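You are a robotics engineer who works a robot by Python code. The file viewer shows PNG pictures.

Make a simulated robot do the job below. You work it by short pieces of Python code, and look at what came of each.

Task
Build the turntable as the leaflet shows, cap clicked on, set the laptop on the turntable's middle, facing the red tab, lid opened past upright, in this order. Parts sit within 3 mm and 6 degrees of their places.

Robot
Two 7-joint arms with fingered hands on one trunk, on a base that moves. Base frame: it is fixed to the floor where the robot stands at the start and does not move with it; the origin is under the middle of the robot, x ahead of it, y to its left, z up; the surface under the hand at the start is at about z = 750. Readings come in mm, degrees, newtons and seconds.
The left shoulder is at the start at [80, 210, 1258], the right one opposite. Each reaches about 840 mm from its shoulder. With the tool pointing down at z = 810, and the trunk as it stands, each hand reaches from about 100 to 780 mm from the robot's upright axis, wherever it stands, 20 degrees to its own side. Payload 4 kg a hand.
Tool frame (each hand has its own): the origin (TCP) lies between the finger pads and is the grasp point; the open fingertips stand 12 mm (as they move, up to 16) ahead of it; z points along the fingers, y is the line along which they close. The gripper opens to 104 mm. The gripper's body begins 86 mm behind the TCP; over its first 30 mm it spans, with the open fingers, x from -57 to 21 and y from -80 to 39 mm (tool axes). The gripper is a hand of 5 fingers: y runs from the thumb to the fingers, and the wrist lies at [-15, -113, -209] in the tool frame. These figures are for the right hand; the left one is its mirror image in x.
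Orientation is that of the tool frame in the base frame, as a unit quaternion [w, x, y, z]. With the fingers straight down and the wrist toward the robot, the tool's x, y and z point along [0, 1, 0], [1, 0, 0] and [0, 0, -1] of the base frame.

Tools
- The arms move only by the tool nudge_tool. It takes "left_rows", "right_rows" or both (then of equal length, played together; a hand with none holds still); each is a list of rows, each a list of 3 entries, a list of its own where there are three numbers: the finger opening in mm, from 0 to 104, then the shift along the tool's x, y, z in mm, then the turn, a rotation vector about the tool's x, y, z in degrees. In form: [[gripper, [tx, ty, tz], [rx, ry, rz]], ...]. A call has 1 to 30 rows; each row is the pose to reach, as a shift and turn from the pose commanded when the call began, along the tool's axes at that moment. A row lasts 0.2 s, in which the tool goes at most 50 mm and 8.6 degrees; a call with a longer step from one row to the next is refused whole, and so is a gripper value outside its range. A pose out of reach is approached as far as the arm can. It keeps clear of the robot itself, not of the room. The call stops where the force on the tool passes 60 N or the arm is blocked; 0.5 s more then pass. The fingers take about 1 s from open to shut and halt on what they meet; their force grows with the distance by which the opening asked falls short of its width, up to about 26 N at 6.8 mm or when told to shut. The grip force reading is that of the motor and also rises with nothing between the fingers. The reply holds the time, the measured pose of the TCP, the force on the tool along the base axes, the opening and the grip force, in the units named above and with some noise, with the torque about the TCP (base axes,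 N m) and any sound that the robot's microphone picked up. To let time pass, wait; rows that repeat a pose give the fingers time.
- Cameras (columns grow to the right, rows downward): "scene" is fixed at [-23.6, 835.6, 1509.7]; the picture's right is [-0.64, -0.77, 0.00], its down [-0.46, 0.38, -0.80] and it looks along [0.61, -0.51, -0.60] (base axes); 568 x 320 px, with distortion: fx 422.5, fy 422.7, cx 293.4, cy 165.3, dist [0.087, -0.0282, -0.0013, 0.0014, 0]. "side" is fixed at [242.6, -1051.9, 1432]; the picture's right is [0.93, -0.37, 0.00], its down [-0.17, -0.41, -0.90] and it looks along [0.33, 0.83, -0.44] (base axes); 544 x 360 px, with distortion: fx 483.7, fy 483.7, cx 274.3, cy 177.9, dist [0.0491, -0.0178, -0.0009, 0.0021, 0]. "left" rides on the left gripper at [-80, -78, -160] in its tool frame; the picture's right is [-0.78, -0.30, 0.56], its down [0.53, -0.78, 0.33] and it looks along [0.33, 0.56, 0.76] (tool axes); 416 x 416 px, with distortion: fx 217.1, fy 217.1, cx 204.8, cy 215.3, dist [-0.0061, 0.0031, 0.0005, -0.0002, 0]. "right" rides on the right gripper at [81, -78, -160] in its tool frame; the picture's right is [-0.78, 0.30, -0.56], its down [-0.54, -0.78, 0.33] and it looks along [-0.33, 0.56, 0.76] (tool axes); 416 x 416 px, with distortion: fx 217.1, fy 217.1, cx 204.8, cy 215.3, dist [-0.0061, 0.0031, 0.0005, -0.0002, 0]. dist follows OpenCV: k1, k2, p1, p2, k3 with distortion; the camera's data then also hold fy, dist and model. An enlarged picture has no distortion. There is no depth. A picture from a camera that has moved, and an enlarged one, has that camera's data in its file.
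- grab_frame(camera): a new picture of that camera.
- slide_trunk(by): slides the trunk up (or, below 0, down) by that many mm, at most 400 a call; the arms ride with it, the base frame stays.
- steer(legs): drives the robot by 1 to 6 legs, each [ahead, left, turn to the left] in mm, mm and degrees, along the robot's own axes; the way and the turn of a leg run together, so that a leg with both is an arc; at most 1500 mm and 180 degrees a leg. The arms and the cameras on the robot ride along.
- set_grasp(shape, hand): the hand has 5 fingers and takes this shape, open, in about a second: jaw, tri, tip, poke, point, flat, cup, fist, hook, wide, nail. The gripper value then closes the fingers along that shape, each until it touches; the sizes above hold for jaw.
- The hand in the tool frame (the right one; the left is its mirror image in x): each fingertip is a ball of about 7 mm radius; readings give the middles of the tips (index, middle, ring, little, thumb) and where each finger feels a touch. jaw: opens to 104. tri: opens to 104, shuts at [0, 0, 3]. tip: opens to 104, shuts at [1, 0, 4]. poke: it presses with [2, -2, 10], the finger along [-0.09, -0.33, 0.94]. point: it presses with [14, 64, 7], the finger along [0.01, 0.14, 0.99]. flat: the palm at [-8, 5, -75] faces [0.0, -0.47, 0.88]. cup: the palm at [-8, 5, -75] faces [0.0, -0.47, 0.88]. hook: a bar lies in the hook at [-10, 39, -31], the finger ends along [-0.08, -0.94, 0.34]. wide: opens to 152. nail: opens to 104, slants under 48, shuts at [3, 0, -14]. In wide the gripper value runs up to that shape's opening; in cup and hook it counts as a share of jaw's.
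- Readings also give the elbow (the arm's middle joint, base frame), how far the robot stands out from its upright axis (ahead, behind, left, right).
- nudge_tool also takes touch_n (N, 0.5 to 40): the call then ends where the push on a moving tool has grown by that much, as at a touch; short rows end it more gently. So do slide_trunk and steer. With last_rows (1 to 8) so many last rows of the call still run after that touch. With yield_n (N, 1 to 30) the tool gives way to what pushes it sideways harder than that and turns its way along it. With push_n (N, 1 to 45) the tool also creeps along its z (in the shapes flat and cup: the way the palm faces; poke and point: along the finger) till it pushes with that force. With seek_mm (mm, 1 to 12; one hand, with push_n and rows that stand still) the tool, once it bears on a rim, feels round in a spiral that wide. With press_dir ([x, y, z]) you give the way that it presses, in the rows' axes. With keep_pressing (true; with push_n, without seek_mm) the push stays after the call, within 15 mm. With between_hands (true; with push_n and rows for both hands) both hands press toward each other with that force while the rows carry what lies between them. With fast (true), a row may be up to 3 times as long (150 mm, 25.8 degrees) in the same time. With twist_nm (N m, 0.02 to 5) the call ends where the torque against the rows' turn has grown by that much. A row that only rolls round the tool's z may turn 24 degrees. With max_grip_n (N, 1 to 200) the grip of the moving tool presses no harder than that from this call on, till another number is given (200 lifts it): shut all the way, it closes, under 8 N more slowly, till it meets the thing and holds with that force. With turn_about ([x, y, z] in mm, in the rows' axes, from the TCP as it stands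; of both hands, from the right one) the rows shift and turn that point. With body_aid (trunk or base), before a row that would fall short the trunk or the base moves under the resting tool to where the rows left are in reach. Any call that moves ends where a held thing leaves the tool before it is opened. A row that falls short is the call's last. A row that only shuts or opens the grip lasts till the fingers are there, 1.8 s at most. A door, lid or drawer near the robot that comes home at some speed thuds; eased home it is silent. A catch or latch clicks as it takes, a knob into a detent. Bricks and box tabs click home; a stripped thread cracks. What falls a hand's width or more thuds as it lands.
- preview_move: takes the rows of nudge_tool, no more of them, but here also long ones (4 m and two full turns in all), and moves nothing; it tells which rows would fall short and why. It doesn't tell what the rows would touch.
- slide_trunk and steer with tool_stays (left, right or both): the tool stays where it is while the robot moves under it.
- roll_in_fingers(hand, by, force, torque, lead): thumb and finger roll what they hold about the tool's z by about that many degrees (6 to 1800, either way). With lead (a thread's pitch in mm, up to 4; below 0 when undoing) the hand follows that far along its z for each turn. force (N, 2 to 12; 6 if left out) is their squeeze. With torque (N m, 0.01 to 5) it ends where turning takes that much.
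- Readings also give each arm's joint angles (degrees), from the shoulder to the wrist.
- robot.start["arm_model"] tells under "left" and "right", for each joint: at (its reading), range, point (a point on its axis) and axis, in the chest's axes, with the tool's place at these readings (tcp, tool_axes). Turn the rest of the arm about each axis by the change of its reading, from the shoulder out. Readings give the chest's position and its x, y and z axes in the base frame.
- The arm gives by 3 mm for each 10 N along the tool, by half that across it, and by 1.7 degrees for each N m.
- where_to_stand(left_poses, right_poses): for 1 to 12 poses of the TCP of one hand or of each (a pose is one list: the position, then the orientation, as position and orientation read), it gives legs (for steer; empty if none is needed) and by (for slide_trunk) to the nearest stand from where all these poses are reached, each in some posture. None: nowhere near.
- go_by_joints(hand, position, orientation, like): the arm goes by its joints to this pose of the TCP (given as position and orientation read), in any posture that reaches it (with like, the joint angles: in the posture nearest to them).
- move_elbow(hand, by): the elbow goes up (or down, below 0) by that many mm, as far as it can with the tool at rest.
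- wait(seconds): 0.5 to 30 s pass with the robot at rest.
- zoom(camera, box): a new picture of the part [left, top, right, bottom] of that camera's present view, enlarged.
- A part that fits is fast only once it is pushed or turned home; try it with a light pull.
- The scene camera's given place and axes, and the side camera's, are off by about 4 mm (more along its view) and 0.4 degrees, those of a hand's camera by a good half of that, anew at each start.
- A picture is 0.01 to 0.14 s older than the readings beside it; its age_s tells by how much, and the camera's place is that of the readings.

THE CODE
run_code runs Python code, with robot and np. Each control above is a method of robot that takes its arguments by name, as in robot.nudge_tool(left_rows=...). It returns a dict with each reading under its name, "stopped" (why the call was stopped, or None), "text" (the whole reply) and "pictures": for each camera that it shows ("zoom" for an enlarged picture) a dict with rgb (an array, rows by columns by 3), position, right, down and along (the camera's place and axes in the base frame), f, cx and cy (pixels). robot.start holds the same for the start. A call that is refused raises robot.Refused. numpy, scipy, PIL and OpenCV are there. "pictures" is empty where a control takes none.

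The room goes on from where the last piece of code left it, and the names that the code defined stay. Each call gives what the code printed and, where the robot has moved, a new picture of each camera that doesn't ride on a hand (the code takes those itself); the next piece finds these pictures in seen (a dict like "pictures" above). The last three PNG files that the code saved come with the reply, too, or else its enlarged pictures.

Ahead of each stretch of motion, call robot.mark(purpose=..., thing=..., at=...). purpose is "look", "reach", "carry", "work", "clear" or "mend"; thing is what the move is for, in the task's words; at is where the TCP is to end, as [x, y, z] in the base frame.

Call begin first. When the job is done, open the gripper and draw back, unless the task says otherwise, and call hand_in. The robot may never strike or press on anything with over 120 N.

Request:
begin()

```text
The code runs in /workdir/runs/start0.
time: 0.0
left_position: [407.1, 243.9, 1034.8]
left_orientation: [0.0, 0.707, 0.708, 0.001]
left_wrist_force: [-0.1, 0.3, 0.0]
left_wrist_torque: [0.02, -0.02, 0.01]
left_gripper_width: 103.9
left_grasp_force: 0.0
left_shape: jaw
left_fingertips: [[-5.4, 58.1, 3.0], [11.1, 59.7, 3.9], [27.5, 60.1, -0.5], [43.1, 57.1, -18.5], [0.2, -58.6, 2.0]]
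left_joint angles: [14.9, 21.6, -2.1, 130.0, 9.2, -114.9, -6.0]
left_elbow: [165.9, 236.7, 971.6]
right_position: [569.4, -145.3, 986.7]
right_orientation: [-0.001, 0.708, 0.706, -0.001]
right_wrist_force: [-0.1, -0.1, 1.0]
right_wrist_torque: [0.04, -0.02, 0.02]
right_gripper_width: 103.7
right_grasp_force: 0.0
right_shape: jaw
right_fingertips: [[6.4, 57.8, 3.1], [-11.7, 59.2, 3.8], [-27.4, 59.0, -0.2], [-42.5, 57.2, -18.5], [-0.3, -59.2, 2.4]]
right_joint angles: [-5.5, 34.0, -2.9, 93.6, -3.5, -90.8, 7.2]
right_elbow: [231.6, -196.3, 1000.1]
trunk travel left (down, up): [-633.0, 207.0]
robot x, y, heading: [-2.2, -1.9, -0.0]
stands out: [645.0, 270.0, 307.0, 280.0]
chest position: [4.6, 0.5, 1258.5]
chest axes: [[1.0, 0.0, -0.0024], [0.0, 1.0, -0.0003], [0.0024, 0.0003, 1.0]]
at 0 s; pictures: scene, side
```

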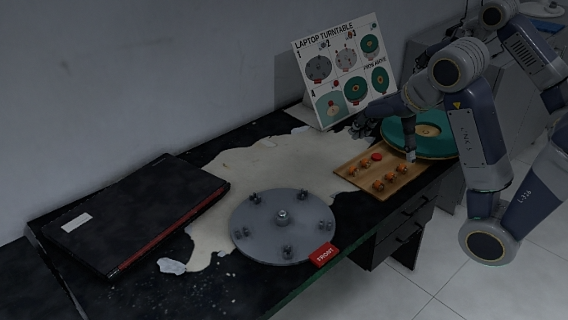

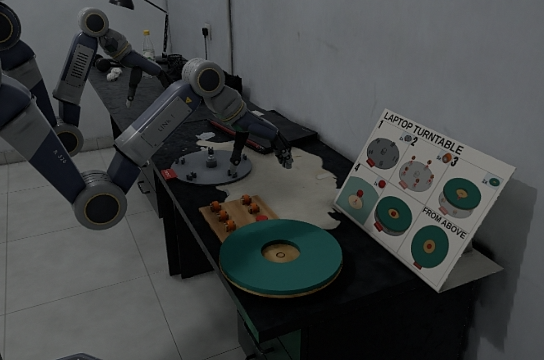

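```python
from PIL import Image
def save(p,name,gain=1.0):
    a=p['rgb'].astype(float)
    a=np.clip(255*(a/255)**(1/gain),0,255).astype(np.uint8)
    Image.fromarray(a).save(name)
z=robot.zoom(camera='side',box=[330,100,520,300]); p=z['pictures']['zoom']; print(p['rgb'].shape, {k:v for k,v in p.items() if k!='rgb'}); save(p,'a.png',1.5)
z=robot.zoom(camera='scene',box=[285,5,405,135]); p=z['pictures']['zoom']; save(p,'b.png',1.5)
print(robot.start.keys())
print(robot.start['arm_model'])
```

```text
(358, 544, 3) {'position': array([  242.6, -1051.9,  1432. ]), 'right': array([ 0.9278, -0.373 ,  0.    ]), 'down': array([-0.1659, -0.4127, -0.8956]), 'along': array([ 0.3341,  0.831 , -0.4448]), 'f': 869.6, 'cx': 44.3, 'cy': 139.5, 'age_s': 0.082}
dict_keys(['stopped', 'text', 'time', 'left_position', 'left_orientation', 'left_wrist_force', 'left_wrist_torque', 'left_gripper_width', 'left_grasp_force', 'left_shape', 'left_fingertips', 'left_joint angles', 'left_elbow', 'right_position', 'right_orientation', 'right_wrist_force', 'right_wrist_torque', 'right_gripper_width', 'right_grasp_force', 'right_shape', 'right_fingertips', 'right_joint angles', 'right_elbow', 'trunk travel left (down, up)', 'robot x, y, heading', 'stands out', 'chest position', 'chest axes', 'pictures', 'arm_model'])
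{'left': {'at': [14.9, 21.56, -2.09, 130.05, 9.24, -114.87, -6.03], 'range': [[-107.0, 107.0], [-66.0, 124.0], [-147.0, 147.0], [2.0, 147.0], [-164.0, 164.0], [-115.0, 115.0], [-172.0, 172.0]], 'point': [[76.9, 209.6, 70.3], [77.0, 209.7, 0.3], [109.2, 218.2, -83.3], [166.1, 234.0, -285.8], [193.5, 239.1, -191.8], [288.2, 258.4, -12.2], [330.5, 258.5, -67.9]], 'axis': [[-0.0024, -0.0003, 1.0], [0.2572, -0.9664, 0.0003], [-0.3572, -0.0947, 0.9292], [0.2243, -0.9744, -0.0131], [-0.4642, -0.095, -0.8806], [0.0837, -0.9945, 0.0631], [-0.6047, -0.0004, 0.7964]], 'slides': [False, False, False, False, False, False, False], 'tcp': [402.4, 243.5, -221.0], 'tool_axes': [[-0.0001, 1.0, 0.0004], [1.0, 0.0001, 0.0037], [0.0037, 0.0004, -1.0]]}, 'right': {'at': [-5.47, 34.0, -2.92, 93.6, -3.46, -90.83, 7.23], 'range': [[-107.0, 107.0], [-66.0, 124.0], [-147.0, 147.0], [2.0, 147.0], [-164.0, 164.0], [-115.0, 115.0], [-172.0, 172.0]], 'point': [[76.9, -210.4, 70.2], [77.0, -210.3, 0.2], [127.3, -205.5, -74.3], [228.2, -196.9, -259.3], [291.1, -186.0, -184.8], [450.4, -160.3, -60.1], [492.8, -160.3, -115.8]], 'axis': [[0.0024, 0.0003, -1.0], [0.0954, -0.9954, 0.0], [0.5586, 0.0536, -0.8277], [0.1373, -0.9901, 0.0286], [0.7813, 0.126, 0.6114], [0.1003, -0.992, 0.0762], [0.6048, 0.0, -0.7964]], 'slides': [False, False, False, False, False, False, False], 'tcp': [564.7, -145.3, -268.9], 'tool_axes': [[-0.0001, 1.0, -0.0001], [1.0, 0.0001, 0.0037], [0.0037, -0.0001, -1.0]]}}
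at 0 s; pictures: a.png, b.png
```

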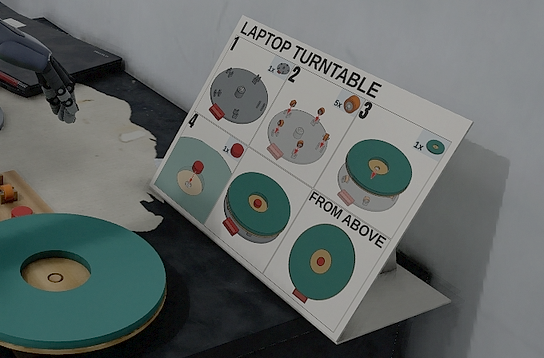

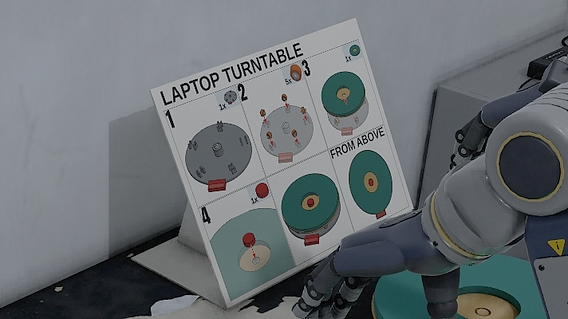

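```python
def zs(cam,box,name,gain=1.5,scale=2):
    z=robot.zoom(camera=cam,box=box); p=z['pictures']['zoom']
    a=p['rgb'].astype(float)
    a=np.clip(255*(a/255)**(1/gain),0,255).astype(np.uint8)
    im=Image.fromarray(a)
    if scale!=1: im=im.resize((im.width*scale,im.height*scale),Image.LANCZOS)
    im.save(name)
    return p
p1=zs('side',[385,115,475,195],'a.png')
p2=zs('side',[335,160,425,240],'b.png')
p3=zs('scene',[300,25,390,80],'c.png')
```

```text
at 0 s; pictures: a.png, b.png, c.png
```

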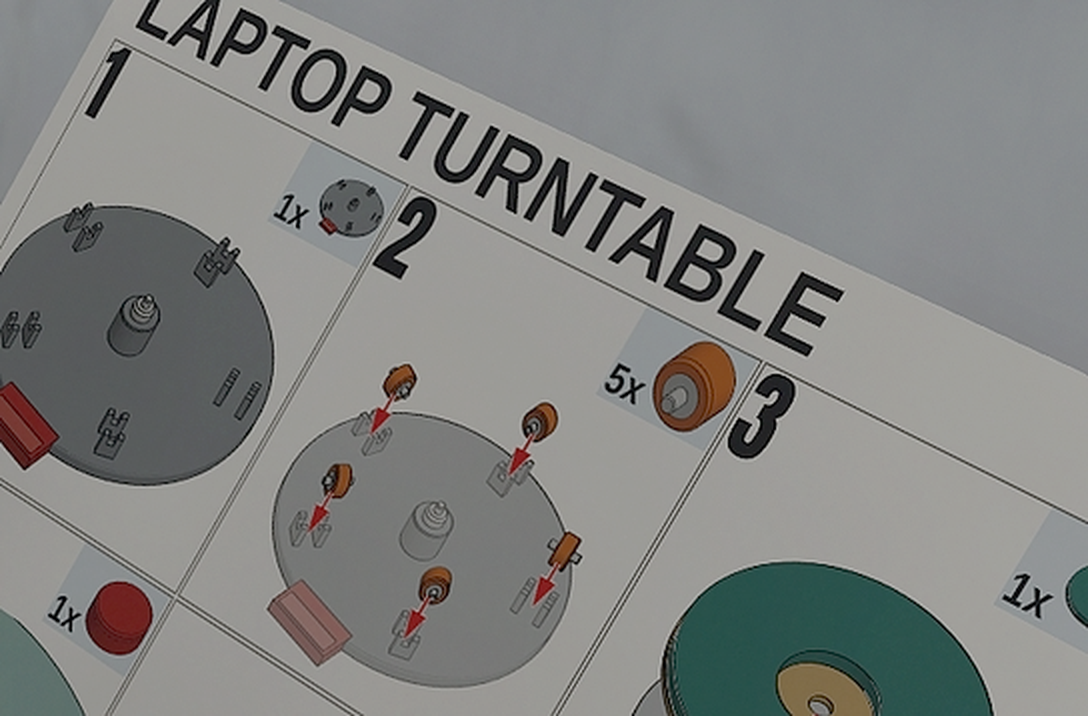

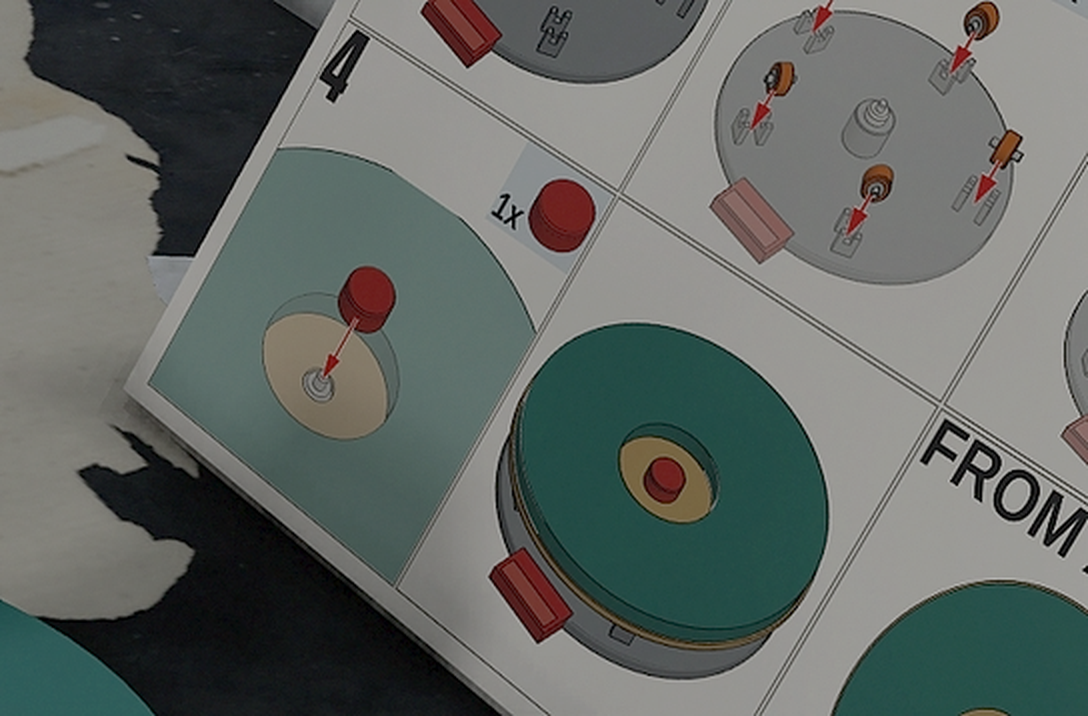

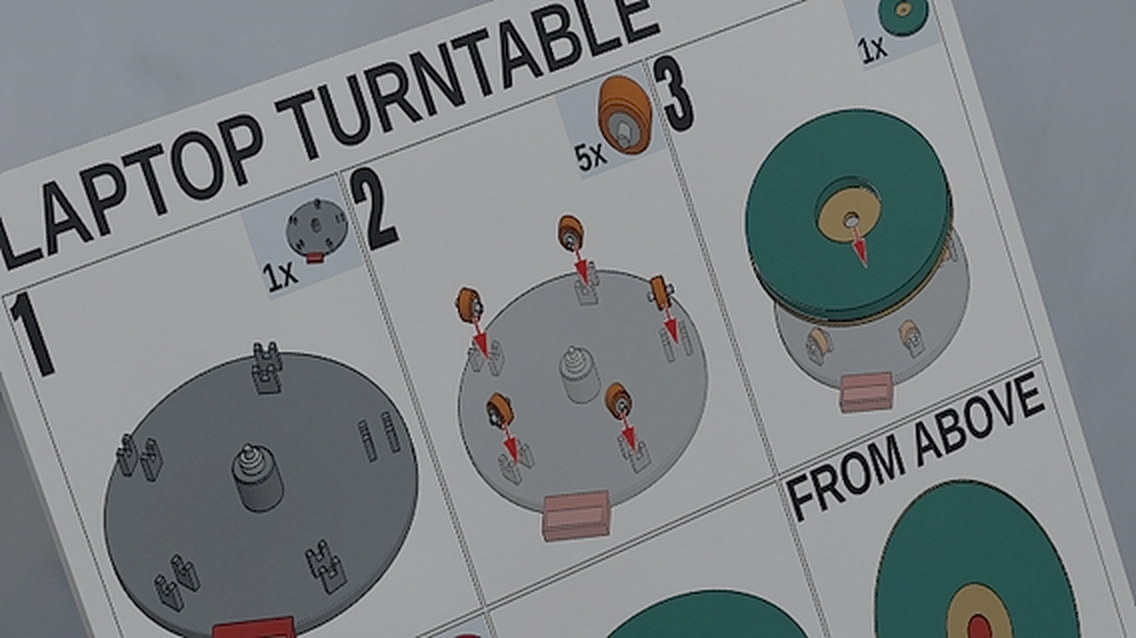

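```python
pb=zs('scene',[220,180,350,275],'a.png')
pt=zs('scene',[330,135,430,205],'b.png')
pl=zs('scene',[25,145,245,290],'c.png',gain=2)
```

```text
at 0 s; pictures: a.png, b.png, c.png
```

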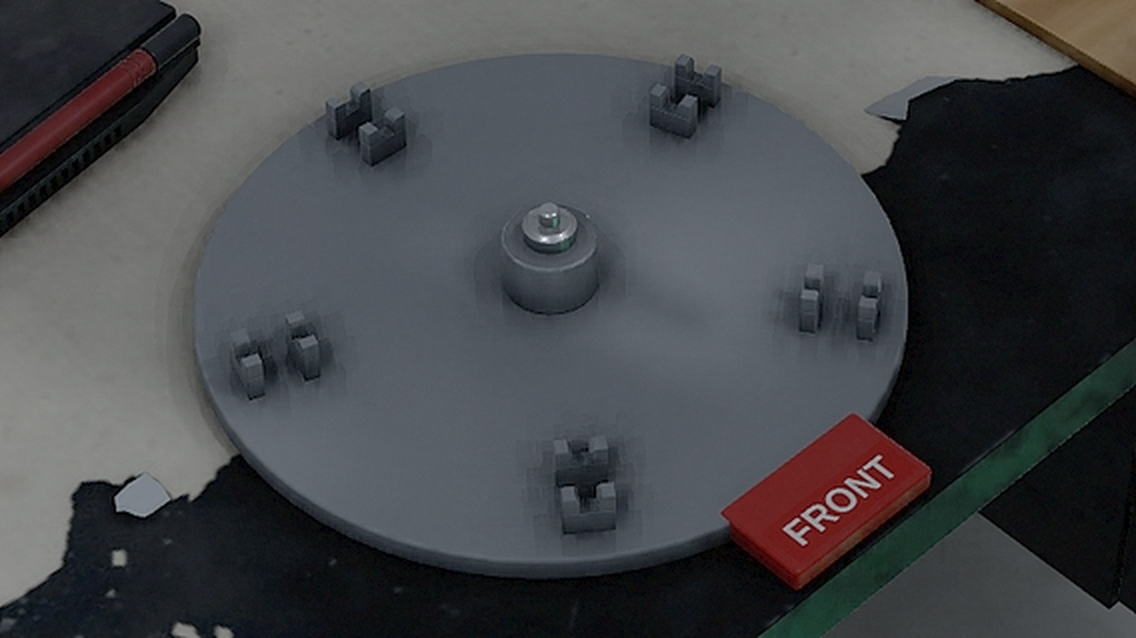

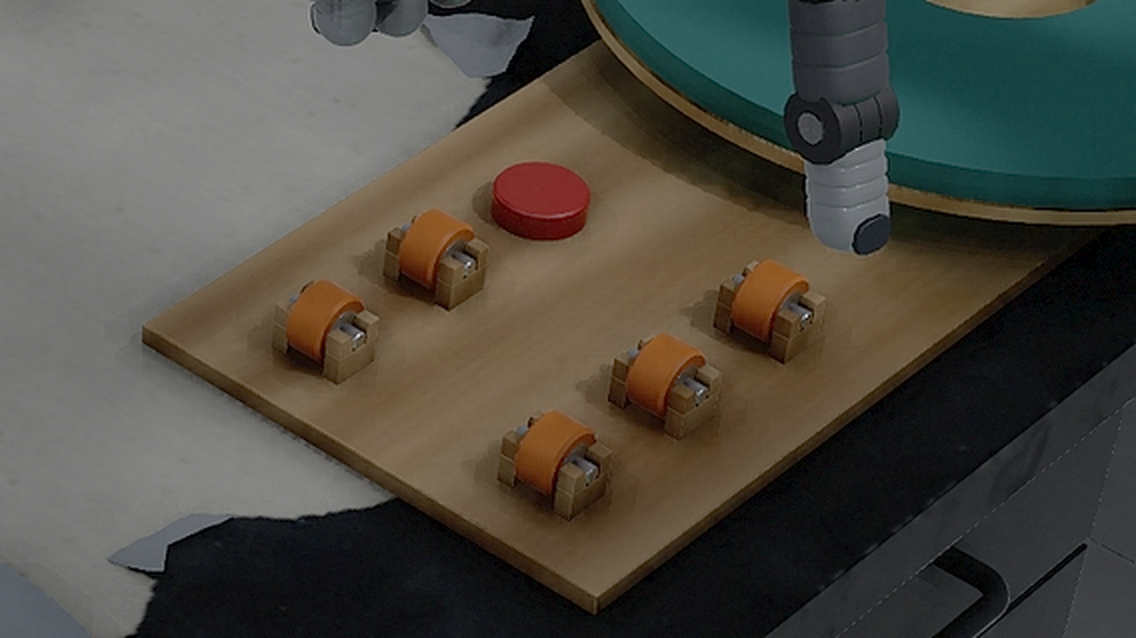

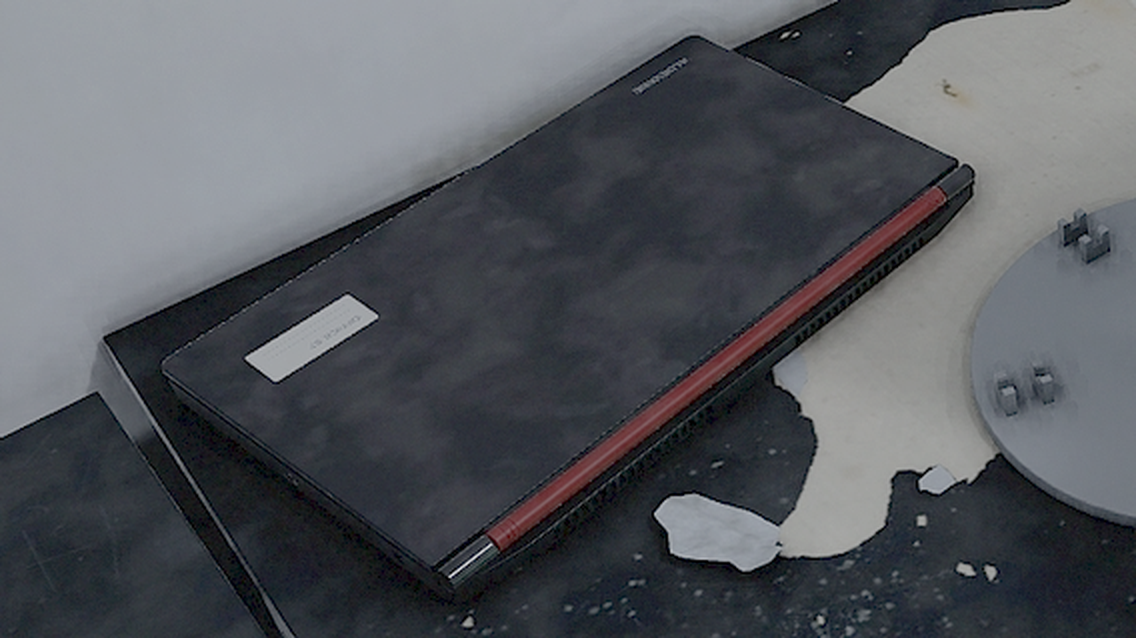

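```python
sb=zs('side',[160,135,260,195],'a.png',gain=1.8)
st=zs('side',[195,185,285,245],'b.png',gain=1.8)
sp=zs('side',[210,210,350,305],'c.png',gain=1.8)
```

```text
at 0 s; pictures: a.png, b.png, c.png
```

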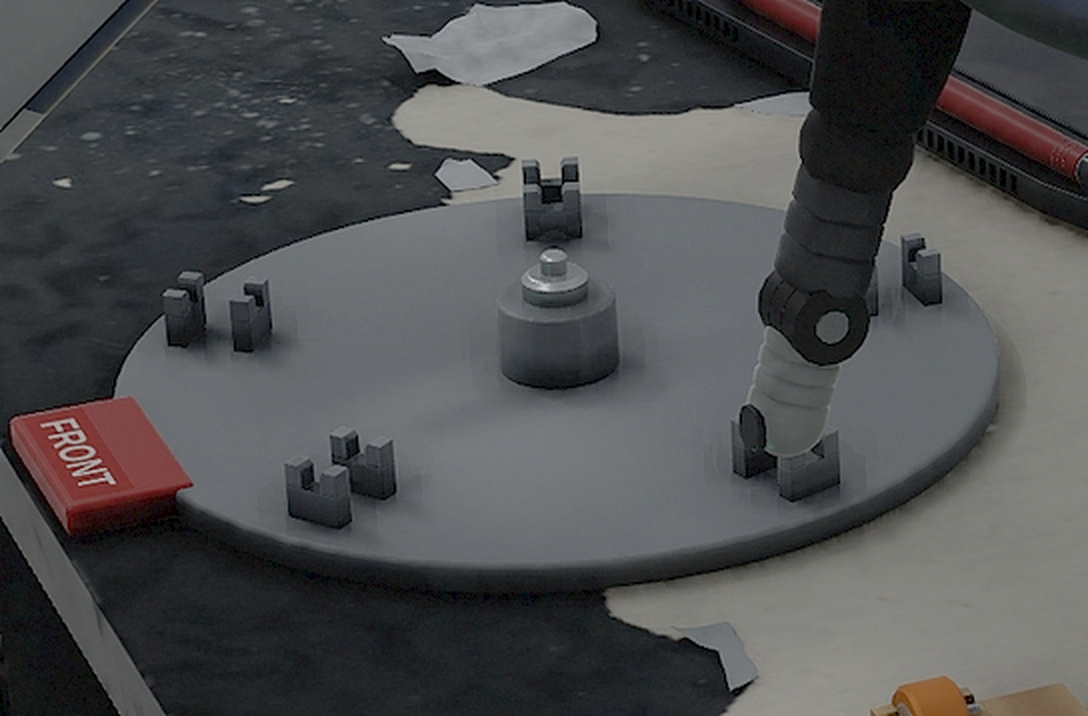

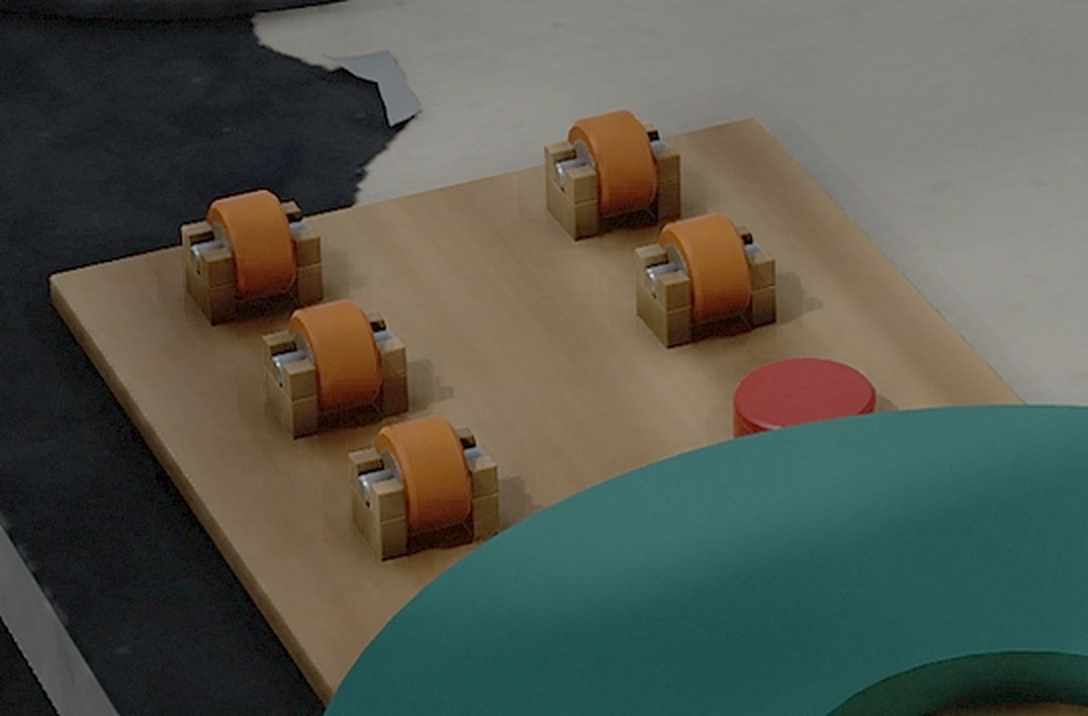

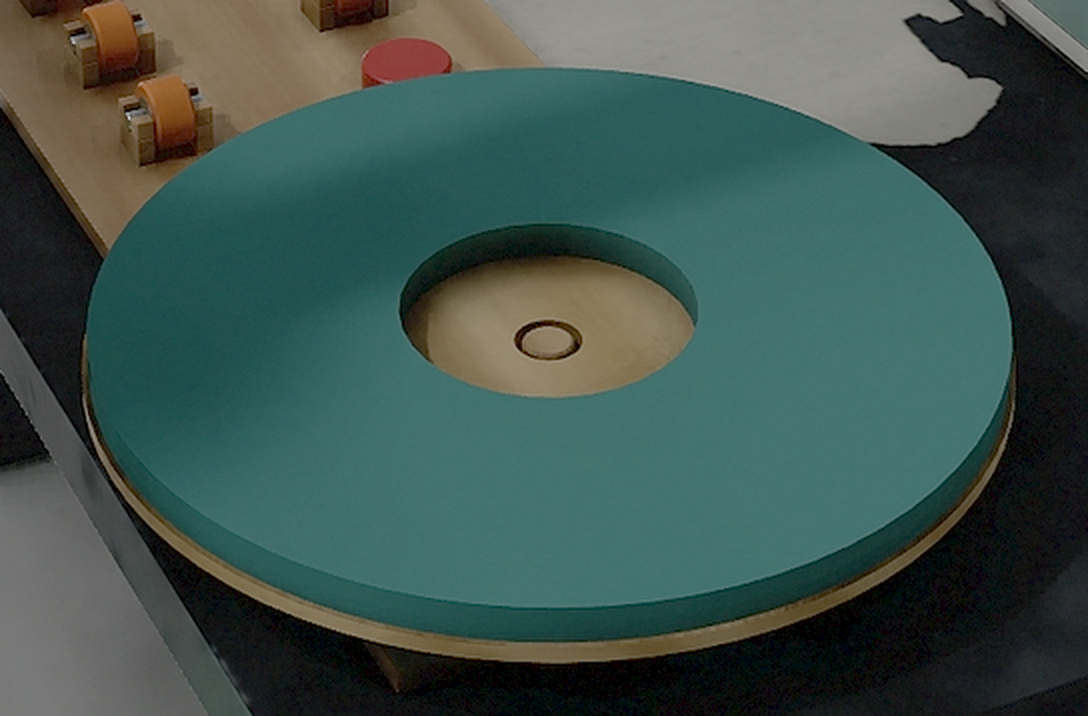

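```python
def gf(cam,name,gain=1.5,scale=2):
    z=robot.grab_frame(camera=cam); p=z['pictures'][cam]
    a=p['rgb'].astype(float)
    a=np.clip(255*(a/255)**(1/gain),0,255).astype(np.uint8)
    im=Image.fromarray(a)
    if scale!=1: im=im.resize((im.width*scale,im.height*scale),Image.LANCZOS)
    im.save(name)
    return p
L0=gf('left','a.png'); R0=gf('right','b.png'); S0=gf('scene','c.png',gain=1.8)
for p in (L0,R0,S0): print({k:v for k,v in p.items() if k!='rgb'})
for p in (pb,pt,pl,sb,st,sp): print({k:v for k,v in p.items() if k!='rgb'},p['rgb'].shape)
```

```text
{'position': array([ 328.8,  165.5, 1193.4]), 'right': array([-0.2983, -0.7755, -0.5563]), 'down': array([-0.7764,  0.5362, -0.3311]), 'along': array([ 0.5551,  0.3331, -0.7622]), 'f': 217.1, 'cx': 204.8, 'cy': 215.3, 'fy': 217.1, 'dist': array([-0.0061,  0.0031,  0.0005, -0.0002,  0.    ]), 'model': 'radial', 'age_s': 0.02}
{'position': array([ 491.7,  -65.4, 1146.8]), 'right': array([ 0.2959, -0.7764,  0.5565]), 'down': array([-0.7773, -0.5343, -0.3321]), 'along': array([ 0.5551, -0.3343, -0.7616]), 'f': 217.1, 'cx': 204.8, 'cy': 215.3, 'fy': 217.1, 'dist': array([-0.0061,  0.0031,  0.0005, -0.0002,  0.    ]), 'model': 'radial', 'age_s': 0.045}
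{'position': array([ -23.6,  835.6, 1509.7]), 'right': array([-0.6414, -0.7672,  0.    ]), 'down': array([-0.4599,  0.3845, -0.8004]), 'along': array([ 0.6141, -0.5134, -0.5995]), 'f': 422.5, 'cx': 293.4, 'cy': 165.3, 'fy': 422.7, 'dist': array([ 0.087 , -0.0282, -0.0013,  0.0014,  0.    ]), 'model': 'radial', 'age_s': 0.101}
{'position': array([ -23.6,  835.6, 1509.7]), 'right': array([-0.6414, -0.7672,  0.    ]), 'down': array([-0.4599,  0.3845, -0.8004]), 'along': array([ 0.6141, -0.5134, -0.5995]), 'f': 1427.3, 'cx': 312.2, 'cy': -49.6, 'age_s': 0.101} (319, 568, 3)
{'position': array([ -23.6,  835.6, 1509.7]), 'right': array([-0.6414, -0.7672,  0.    ]), 'down': array([-0.4599,  0.3845, -0.8004]), 'along': array([ 0.6141, -0.5134, -0.5995]), 'f': 1930.2, 'cx': -108.5, 'cy': 138.1, 'age_s': 0.101} (319, 568, 3)
{'position': array([ -23.6,  835.6, 1509.7]), 'right': array([-0.6414, -0.7672,  0.    ]), 'down': array([-0.4599,  0.3845, -0.8004]), 'along': array([ 0.6141, -0.5134, -0.5995]), 'f': 935.7, 'cx': 626.5, 'cy': 44.8, 'age_s': 0.101} (319, 568, 3)
{'position': array([  242.6, -1051.9,  1432. ]), 'right': array([ 0.9278, -0.373 ,  0.    ]), 'down': array([-0.1659, -0.4127, -0.8956]), 'along': array([ 0.3341,  0.831 , -0.4448]), 'f': 2634.4, 'cx': 621.8, 'cy': 249.4, 'age_s': 0.082} (358, 544, 3)
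{'position': array([  242.6, -1051.9,  1432. ]), 'right': array([ 0.9278, -0.373 ,  0.    ]), 'down': array([-0.1659, -0.4127, -0.8956]), 'along': array([ 0.3341,  0.831 , -0.4448]), 'f': 2889.5, 'cx': 476.7, 'cy': -42.6, 'age_s': 0.082} (358, 544, 3)
{'position': array([  242.6, -1051.9,  1432. ]), 'right': array([ 0.9278, -0.373 ,  0.    ]), 'down': array([-0.1659, -0.4127, -0.8956]), 'along': array([ 0.3341,  0.831 , -0.4448]), 'f': 1829.9, 'cx': 250.7, 'cy': -121.3, 'age_s': 0.082} (358, 544, 3)
at 0 s; pictures: a.png, b.png, c.png
```

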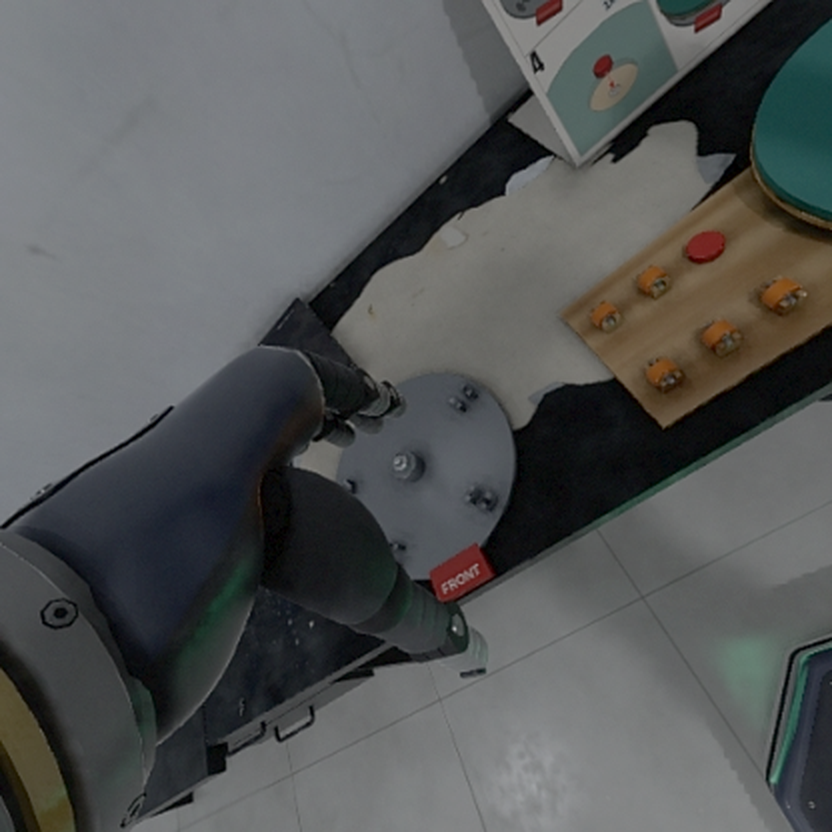

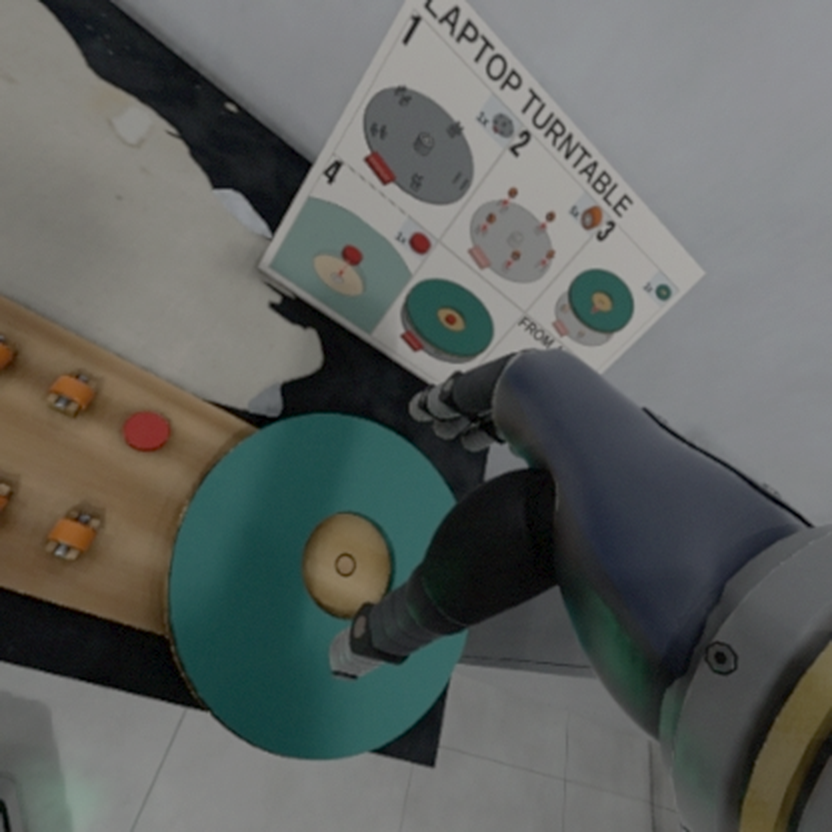

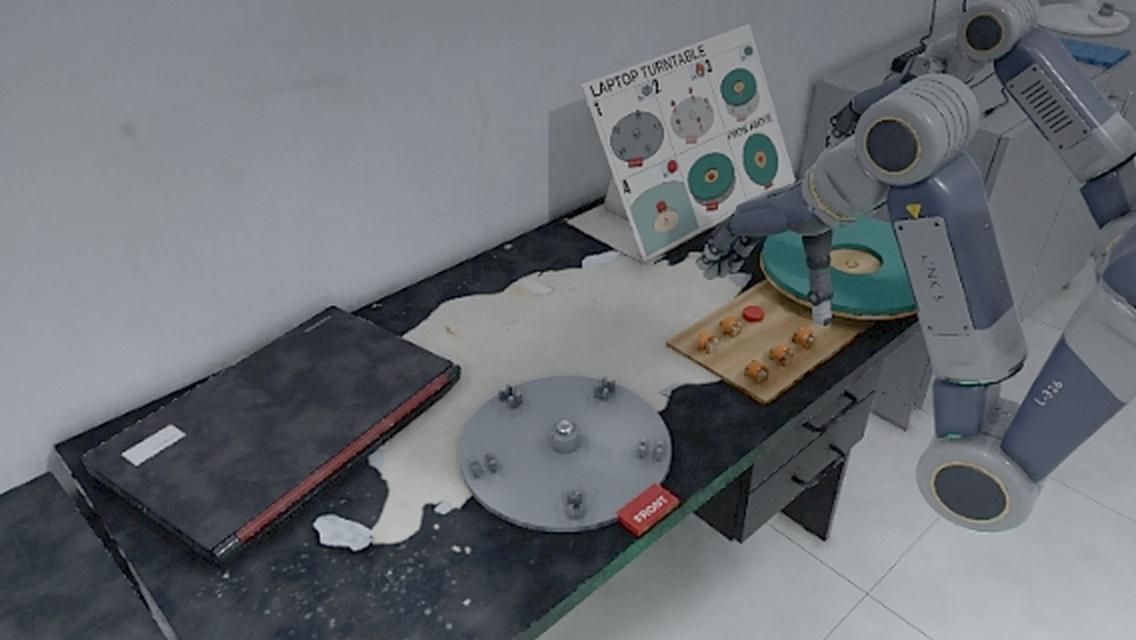

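```python
import cv2
from scipy.spatial.transform import Rotation as Rot
from scipy.optimize import least_squares
np.set_printoptions(precision=1,suppress=True,linewidth=160)
def camR(p):
    M=np.array([p['right'],p['down'],p['along']],float)
    U,_,Vt=np.linalg.svd(M); return U@Vt
def ray(p,uv,s=2):
    u=(uv[0]+0.5)/s-0.5; v=(uv[1]+0.5)/s-0.5
    fy=p.get('fy',p['f'])
    if 'dist' in p:
        K=np.array([[p['f'],0,p['cx']],[0,fy,p['cy']],[0,0,1]])
        x,y=cv2.undistortPoints(np.array([[[u,v]]],float),K,np.array(p['dist'],float))[0,0]
    else:
        x=(u-p['cx'])/p['f']; y=(v-p['cy'])/fy
    d=camR(p).T@np.array([x,y,1.]); return np.array(p['position'],float),d/np.linalg.norm(d)
def proj(p,X,s=2):
    X=np.atleast_2d(np.array(X,float))
    c=(X-p['position'])@camR(p).T
    x=c[:,0]/c[:,2]; y=c[:,1]/c[:,2]
    if 'dist' in p:
        k1,k2,p1_,p2_,k3=p['dist']; r2=x*x+y*y; k=1+k1*r2+k2*r2**2+k3*r2**3
        x,y=x*k+2*p1_*x*y+p2_*(r2+2*x*x), y*k+p1_*(r2+2*y*y)+2*p2_*x*y
    u=p['f']*x+p['cx']; v=p.get('fy',p['f'])*y+p['cy']
    return np.stack([(u+0.5)*s-0.5,(v+0.5)*s-0.5],1)
def onz(p,uv,z,s=2):
    o,d=ray(p,uv,s); return o+d*(z-o[2])/d[2]
def tri(*obs):
    A=np.zeros((3,3)); b=np.zeros(3); rs=[]
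    for p,uv in obs:
        o,d=ray(p,uv); M=np.eye(3)-np.outer(d,d); A+=M; b+=M@o; rs.append((o,M))
    X=np.linalg.solve(A,b)
    return X,np.array([np.linalg.norm(M@(X-o)) for o,M in rs])
print('pin',tri((pb,(548,208)),(sb,(553,256))))
print('pin',tri((pb,(548,208)),(sb,(553,256)),(L0,(399,463))))
print('cap',tri((pt,(541,190)),(st,(804,394))))
print('cap',tri((pt,(541,190)),(st,(804,394)),(L0,(706,245)),(R0,(146,431))))
print('tray c1',tri((pt,(596,598)),(st,(51,275))))
print('tray c2',tri((pt,(143,327)),(st,(752,118))))
print('tab',tri((pb,(930,472)),(sb,(68,516))),tri((pb,(796,575)),(sb,(10,418))),tri((pb,(722,513)),(sb,(133,398))),tri((pb,(853,414)),(sb,(192,485))))
print('platter hole',tri((sp,(548,340)),(R0,(345,564)),(S0,(855,263))))
for uv in [(162,365),(695,35),(975,172),(447,590)]: print('laptop',onz(pl,uv,775))
for uv in [(104,338),(835,0),(280,637)]: print('table',onz(pl,uv,750))
for uv in [(757,637),(1135,340)]: print('table edge',onz(pb,uv,750))
```

```text
pin (array([587. , 363.9, 794.8]), array([2.8, 2.8]))
pin (array([587.3, 365.3, 795.7]), array([3.8, 2.2, 2.3]))
cap (array([617.1, -24.3, 768.2]), array([3.8, 3.8]))
cap (array([618.9, -19.5, 768. ]), array([7. , 2.8, 3.2, 2.6]))
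tray c1 (array([479.2, 108. , 757.4]), array([4.2, 4.2]))
tray c2 (array([657.4, 118.7, 757.6]), array([3.6, 3.6]))
tab (array([429.8, 321.1, 757.1]), array([3.4, 3.4])) (array([425.4, 388.6, 758.8]), array([3.6, 3.6])) (array([461.9, 389.4, 758.4]), array([3.7, 3.7])) (array([466. , 323.8, 758.7]), array([3.7, 3.7]))
platter hole (array([ 590.2, -216.5,  787.4]), array([3. , 8. , 9.5]))
laptop [919.7 825.9 775. ]
laptop [1021.3  458.3  775. ]
laptop [774.7 392.8 775. ]
laptop [669.9 763.3 775. ]
table [996.3 845.1 750. ]
table [1032.3  347.6  750. ]
table [717.8 833.9 750. ]
table edge [415.6 411.5 750. ]
table edge [427.3 213.7 750. ]
at 0 s; pictures: none, as the robot has not moved
```

```python
Lb=zs('left',[160,180,270,305],'a.png',gain=1.8)
Lt=zs('left',[280,100,410,220],'b.png',gain=1.8)
Rt=zs('right',[0,160,130,300],'c.png',gain=1.8)
```

```text
at 0 s; pictures: a.png, b.png, c.png
```

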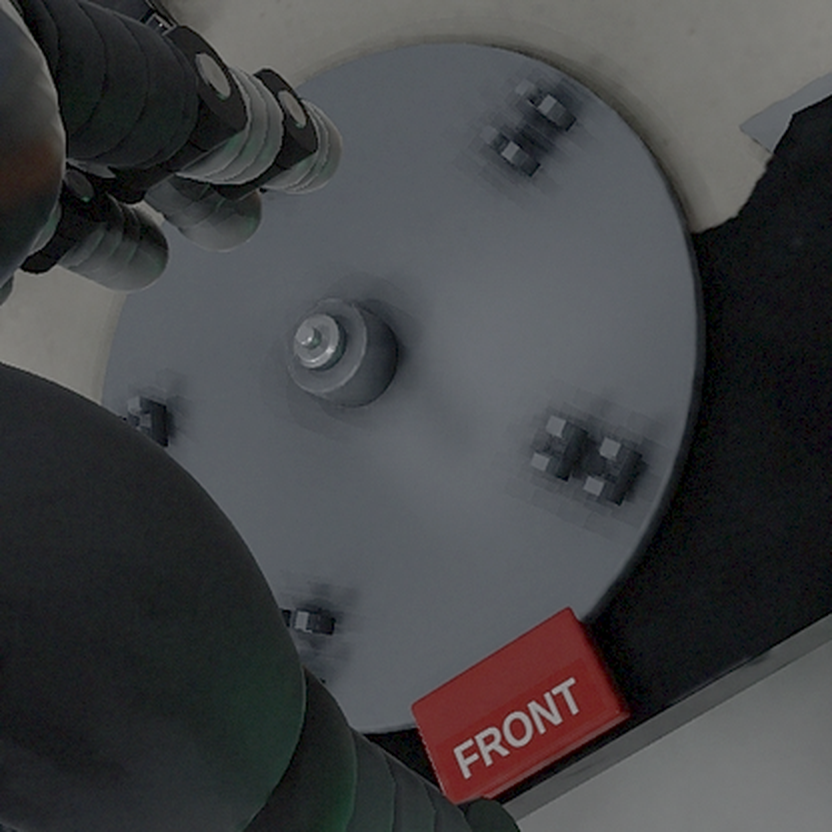

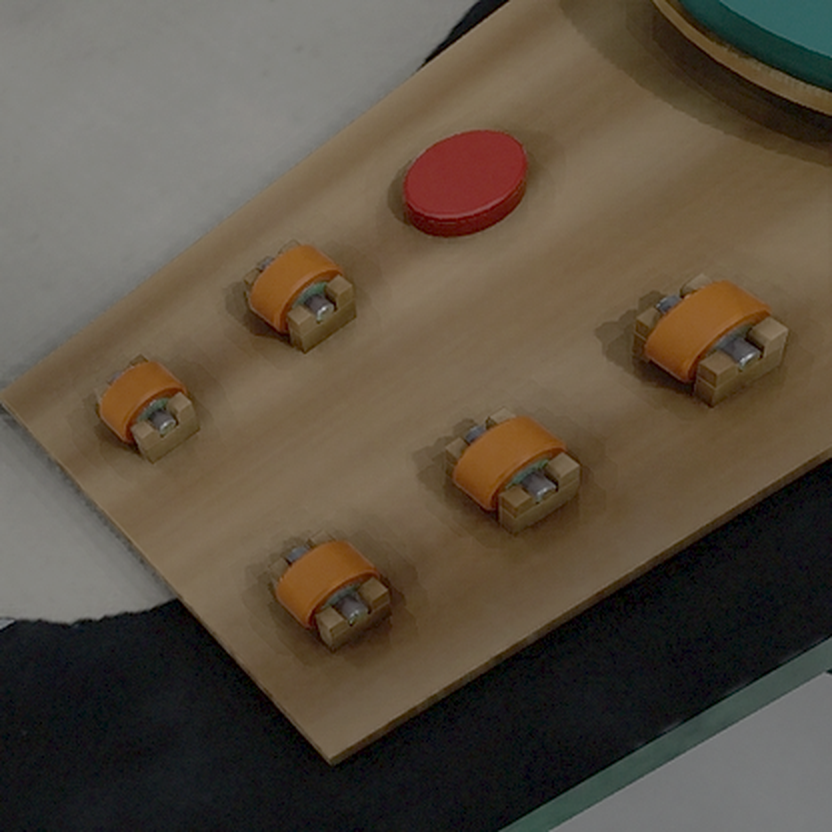

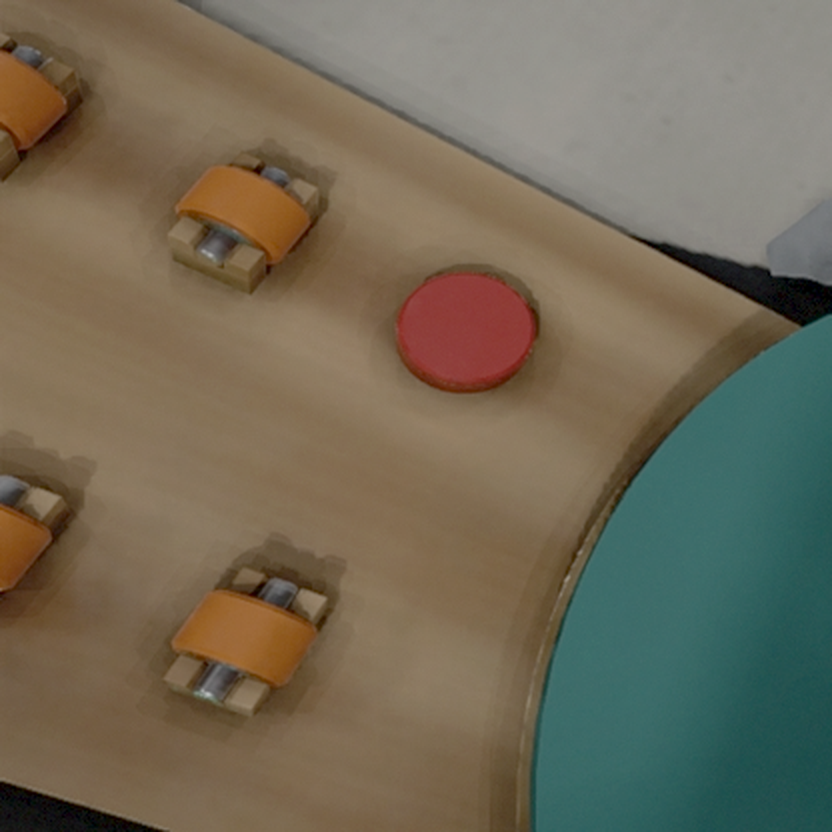

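```python
Rp=zs('right',[70,195,250,390],'a.png',gain=1.8)
sl=zs('side',[200,85,330,160],'b.png',gain=2.2)
pp=zs('scene',[370,100,470,170],'c.png',gain=2.2)
```

```text
at 0 s; pictures: a.png, b.png, c.png
```

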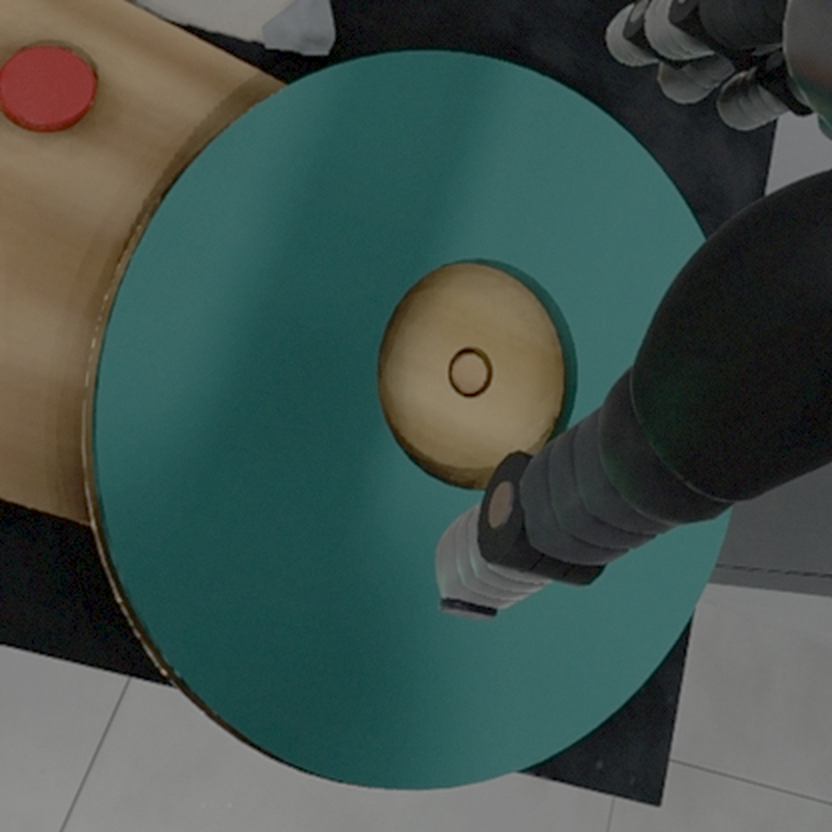

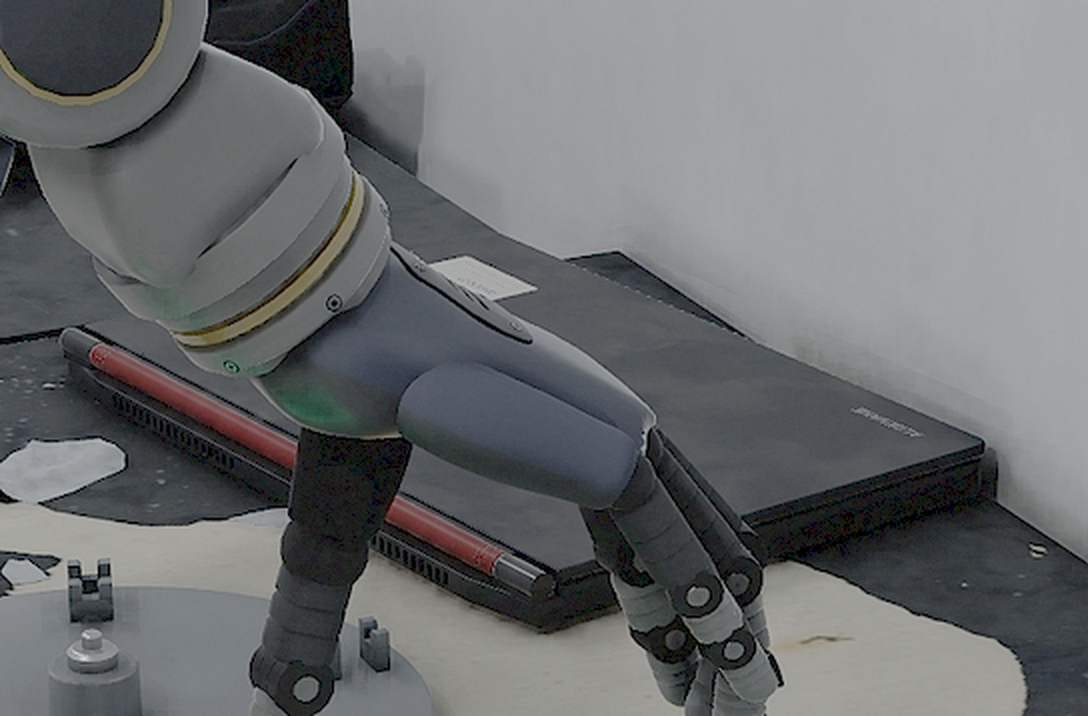

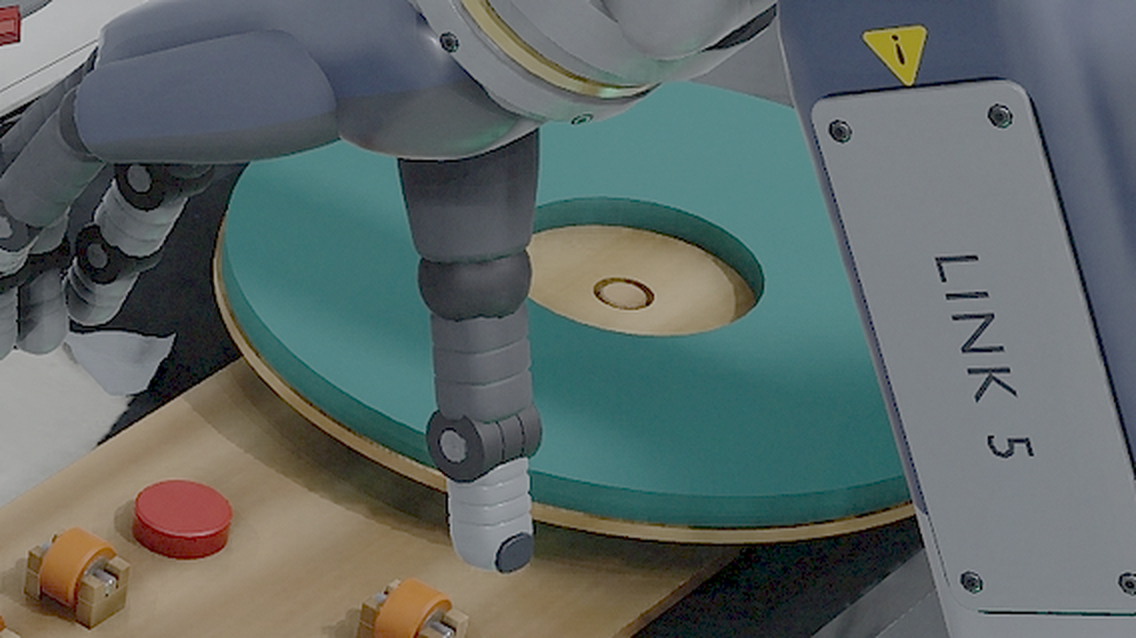

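```python
pb1=zs('scene',[228,186,323,239],'a.png',gain=1.8)
pb2=zs('scene',[250,214,345,267],'b.png',gain=1.8)
sb1=zs('side',[165,137,255,197],'c.png',gain=2.0)
```

```text
at 0 s; pictures: a.png, b.png, c.png
```

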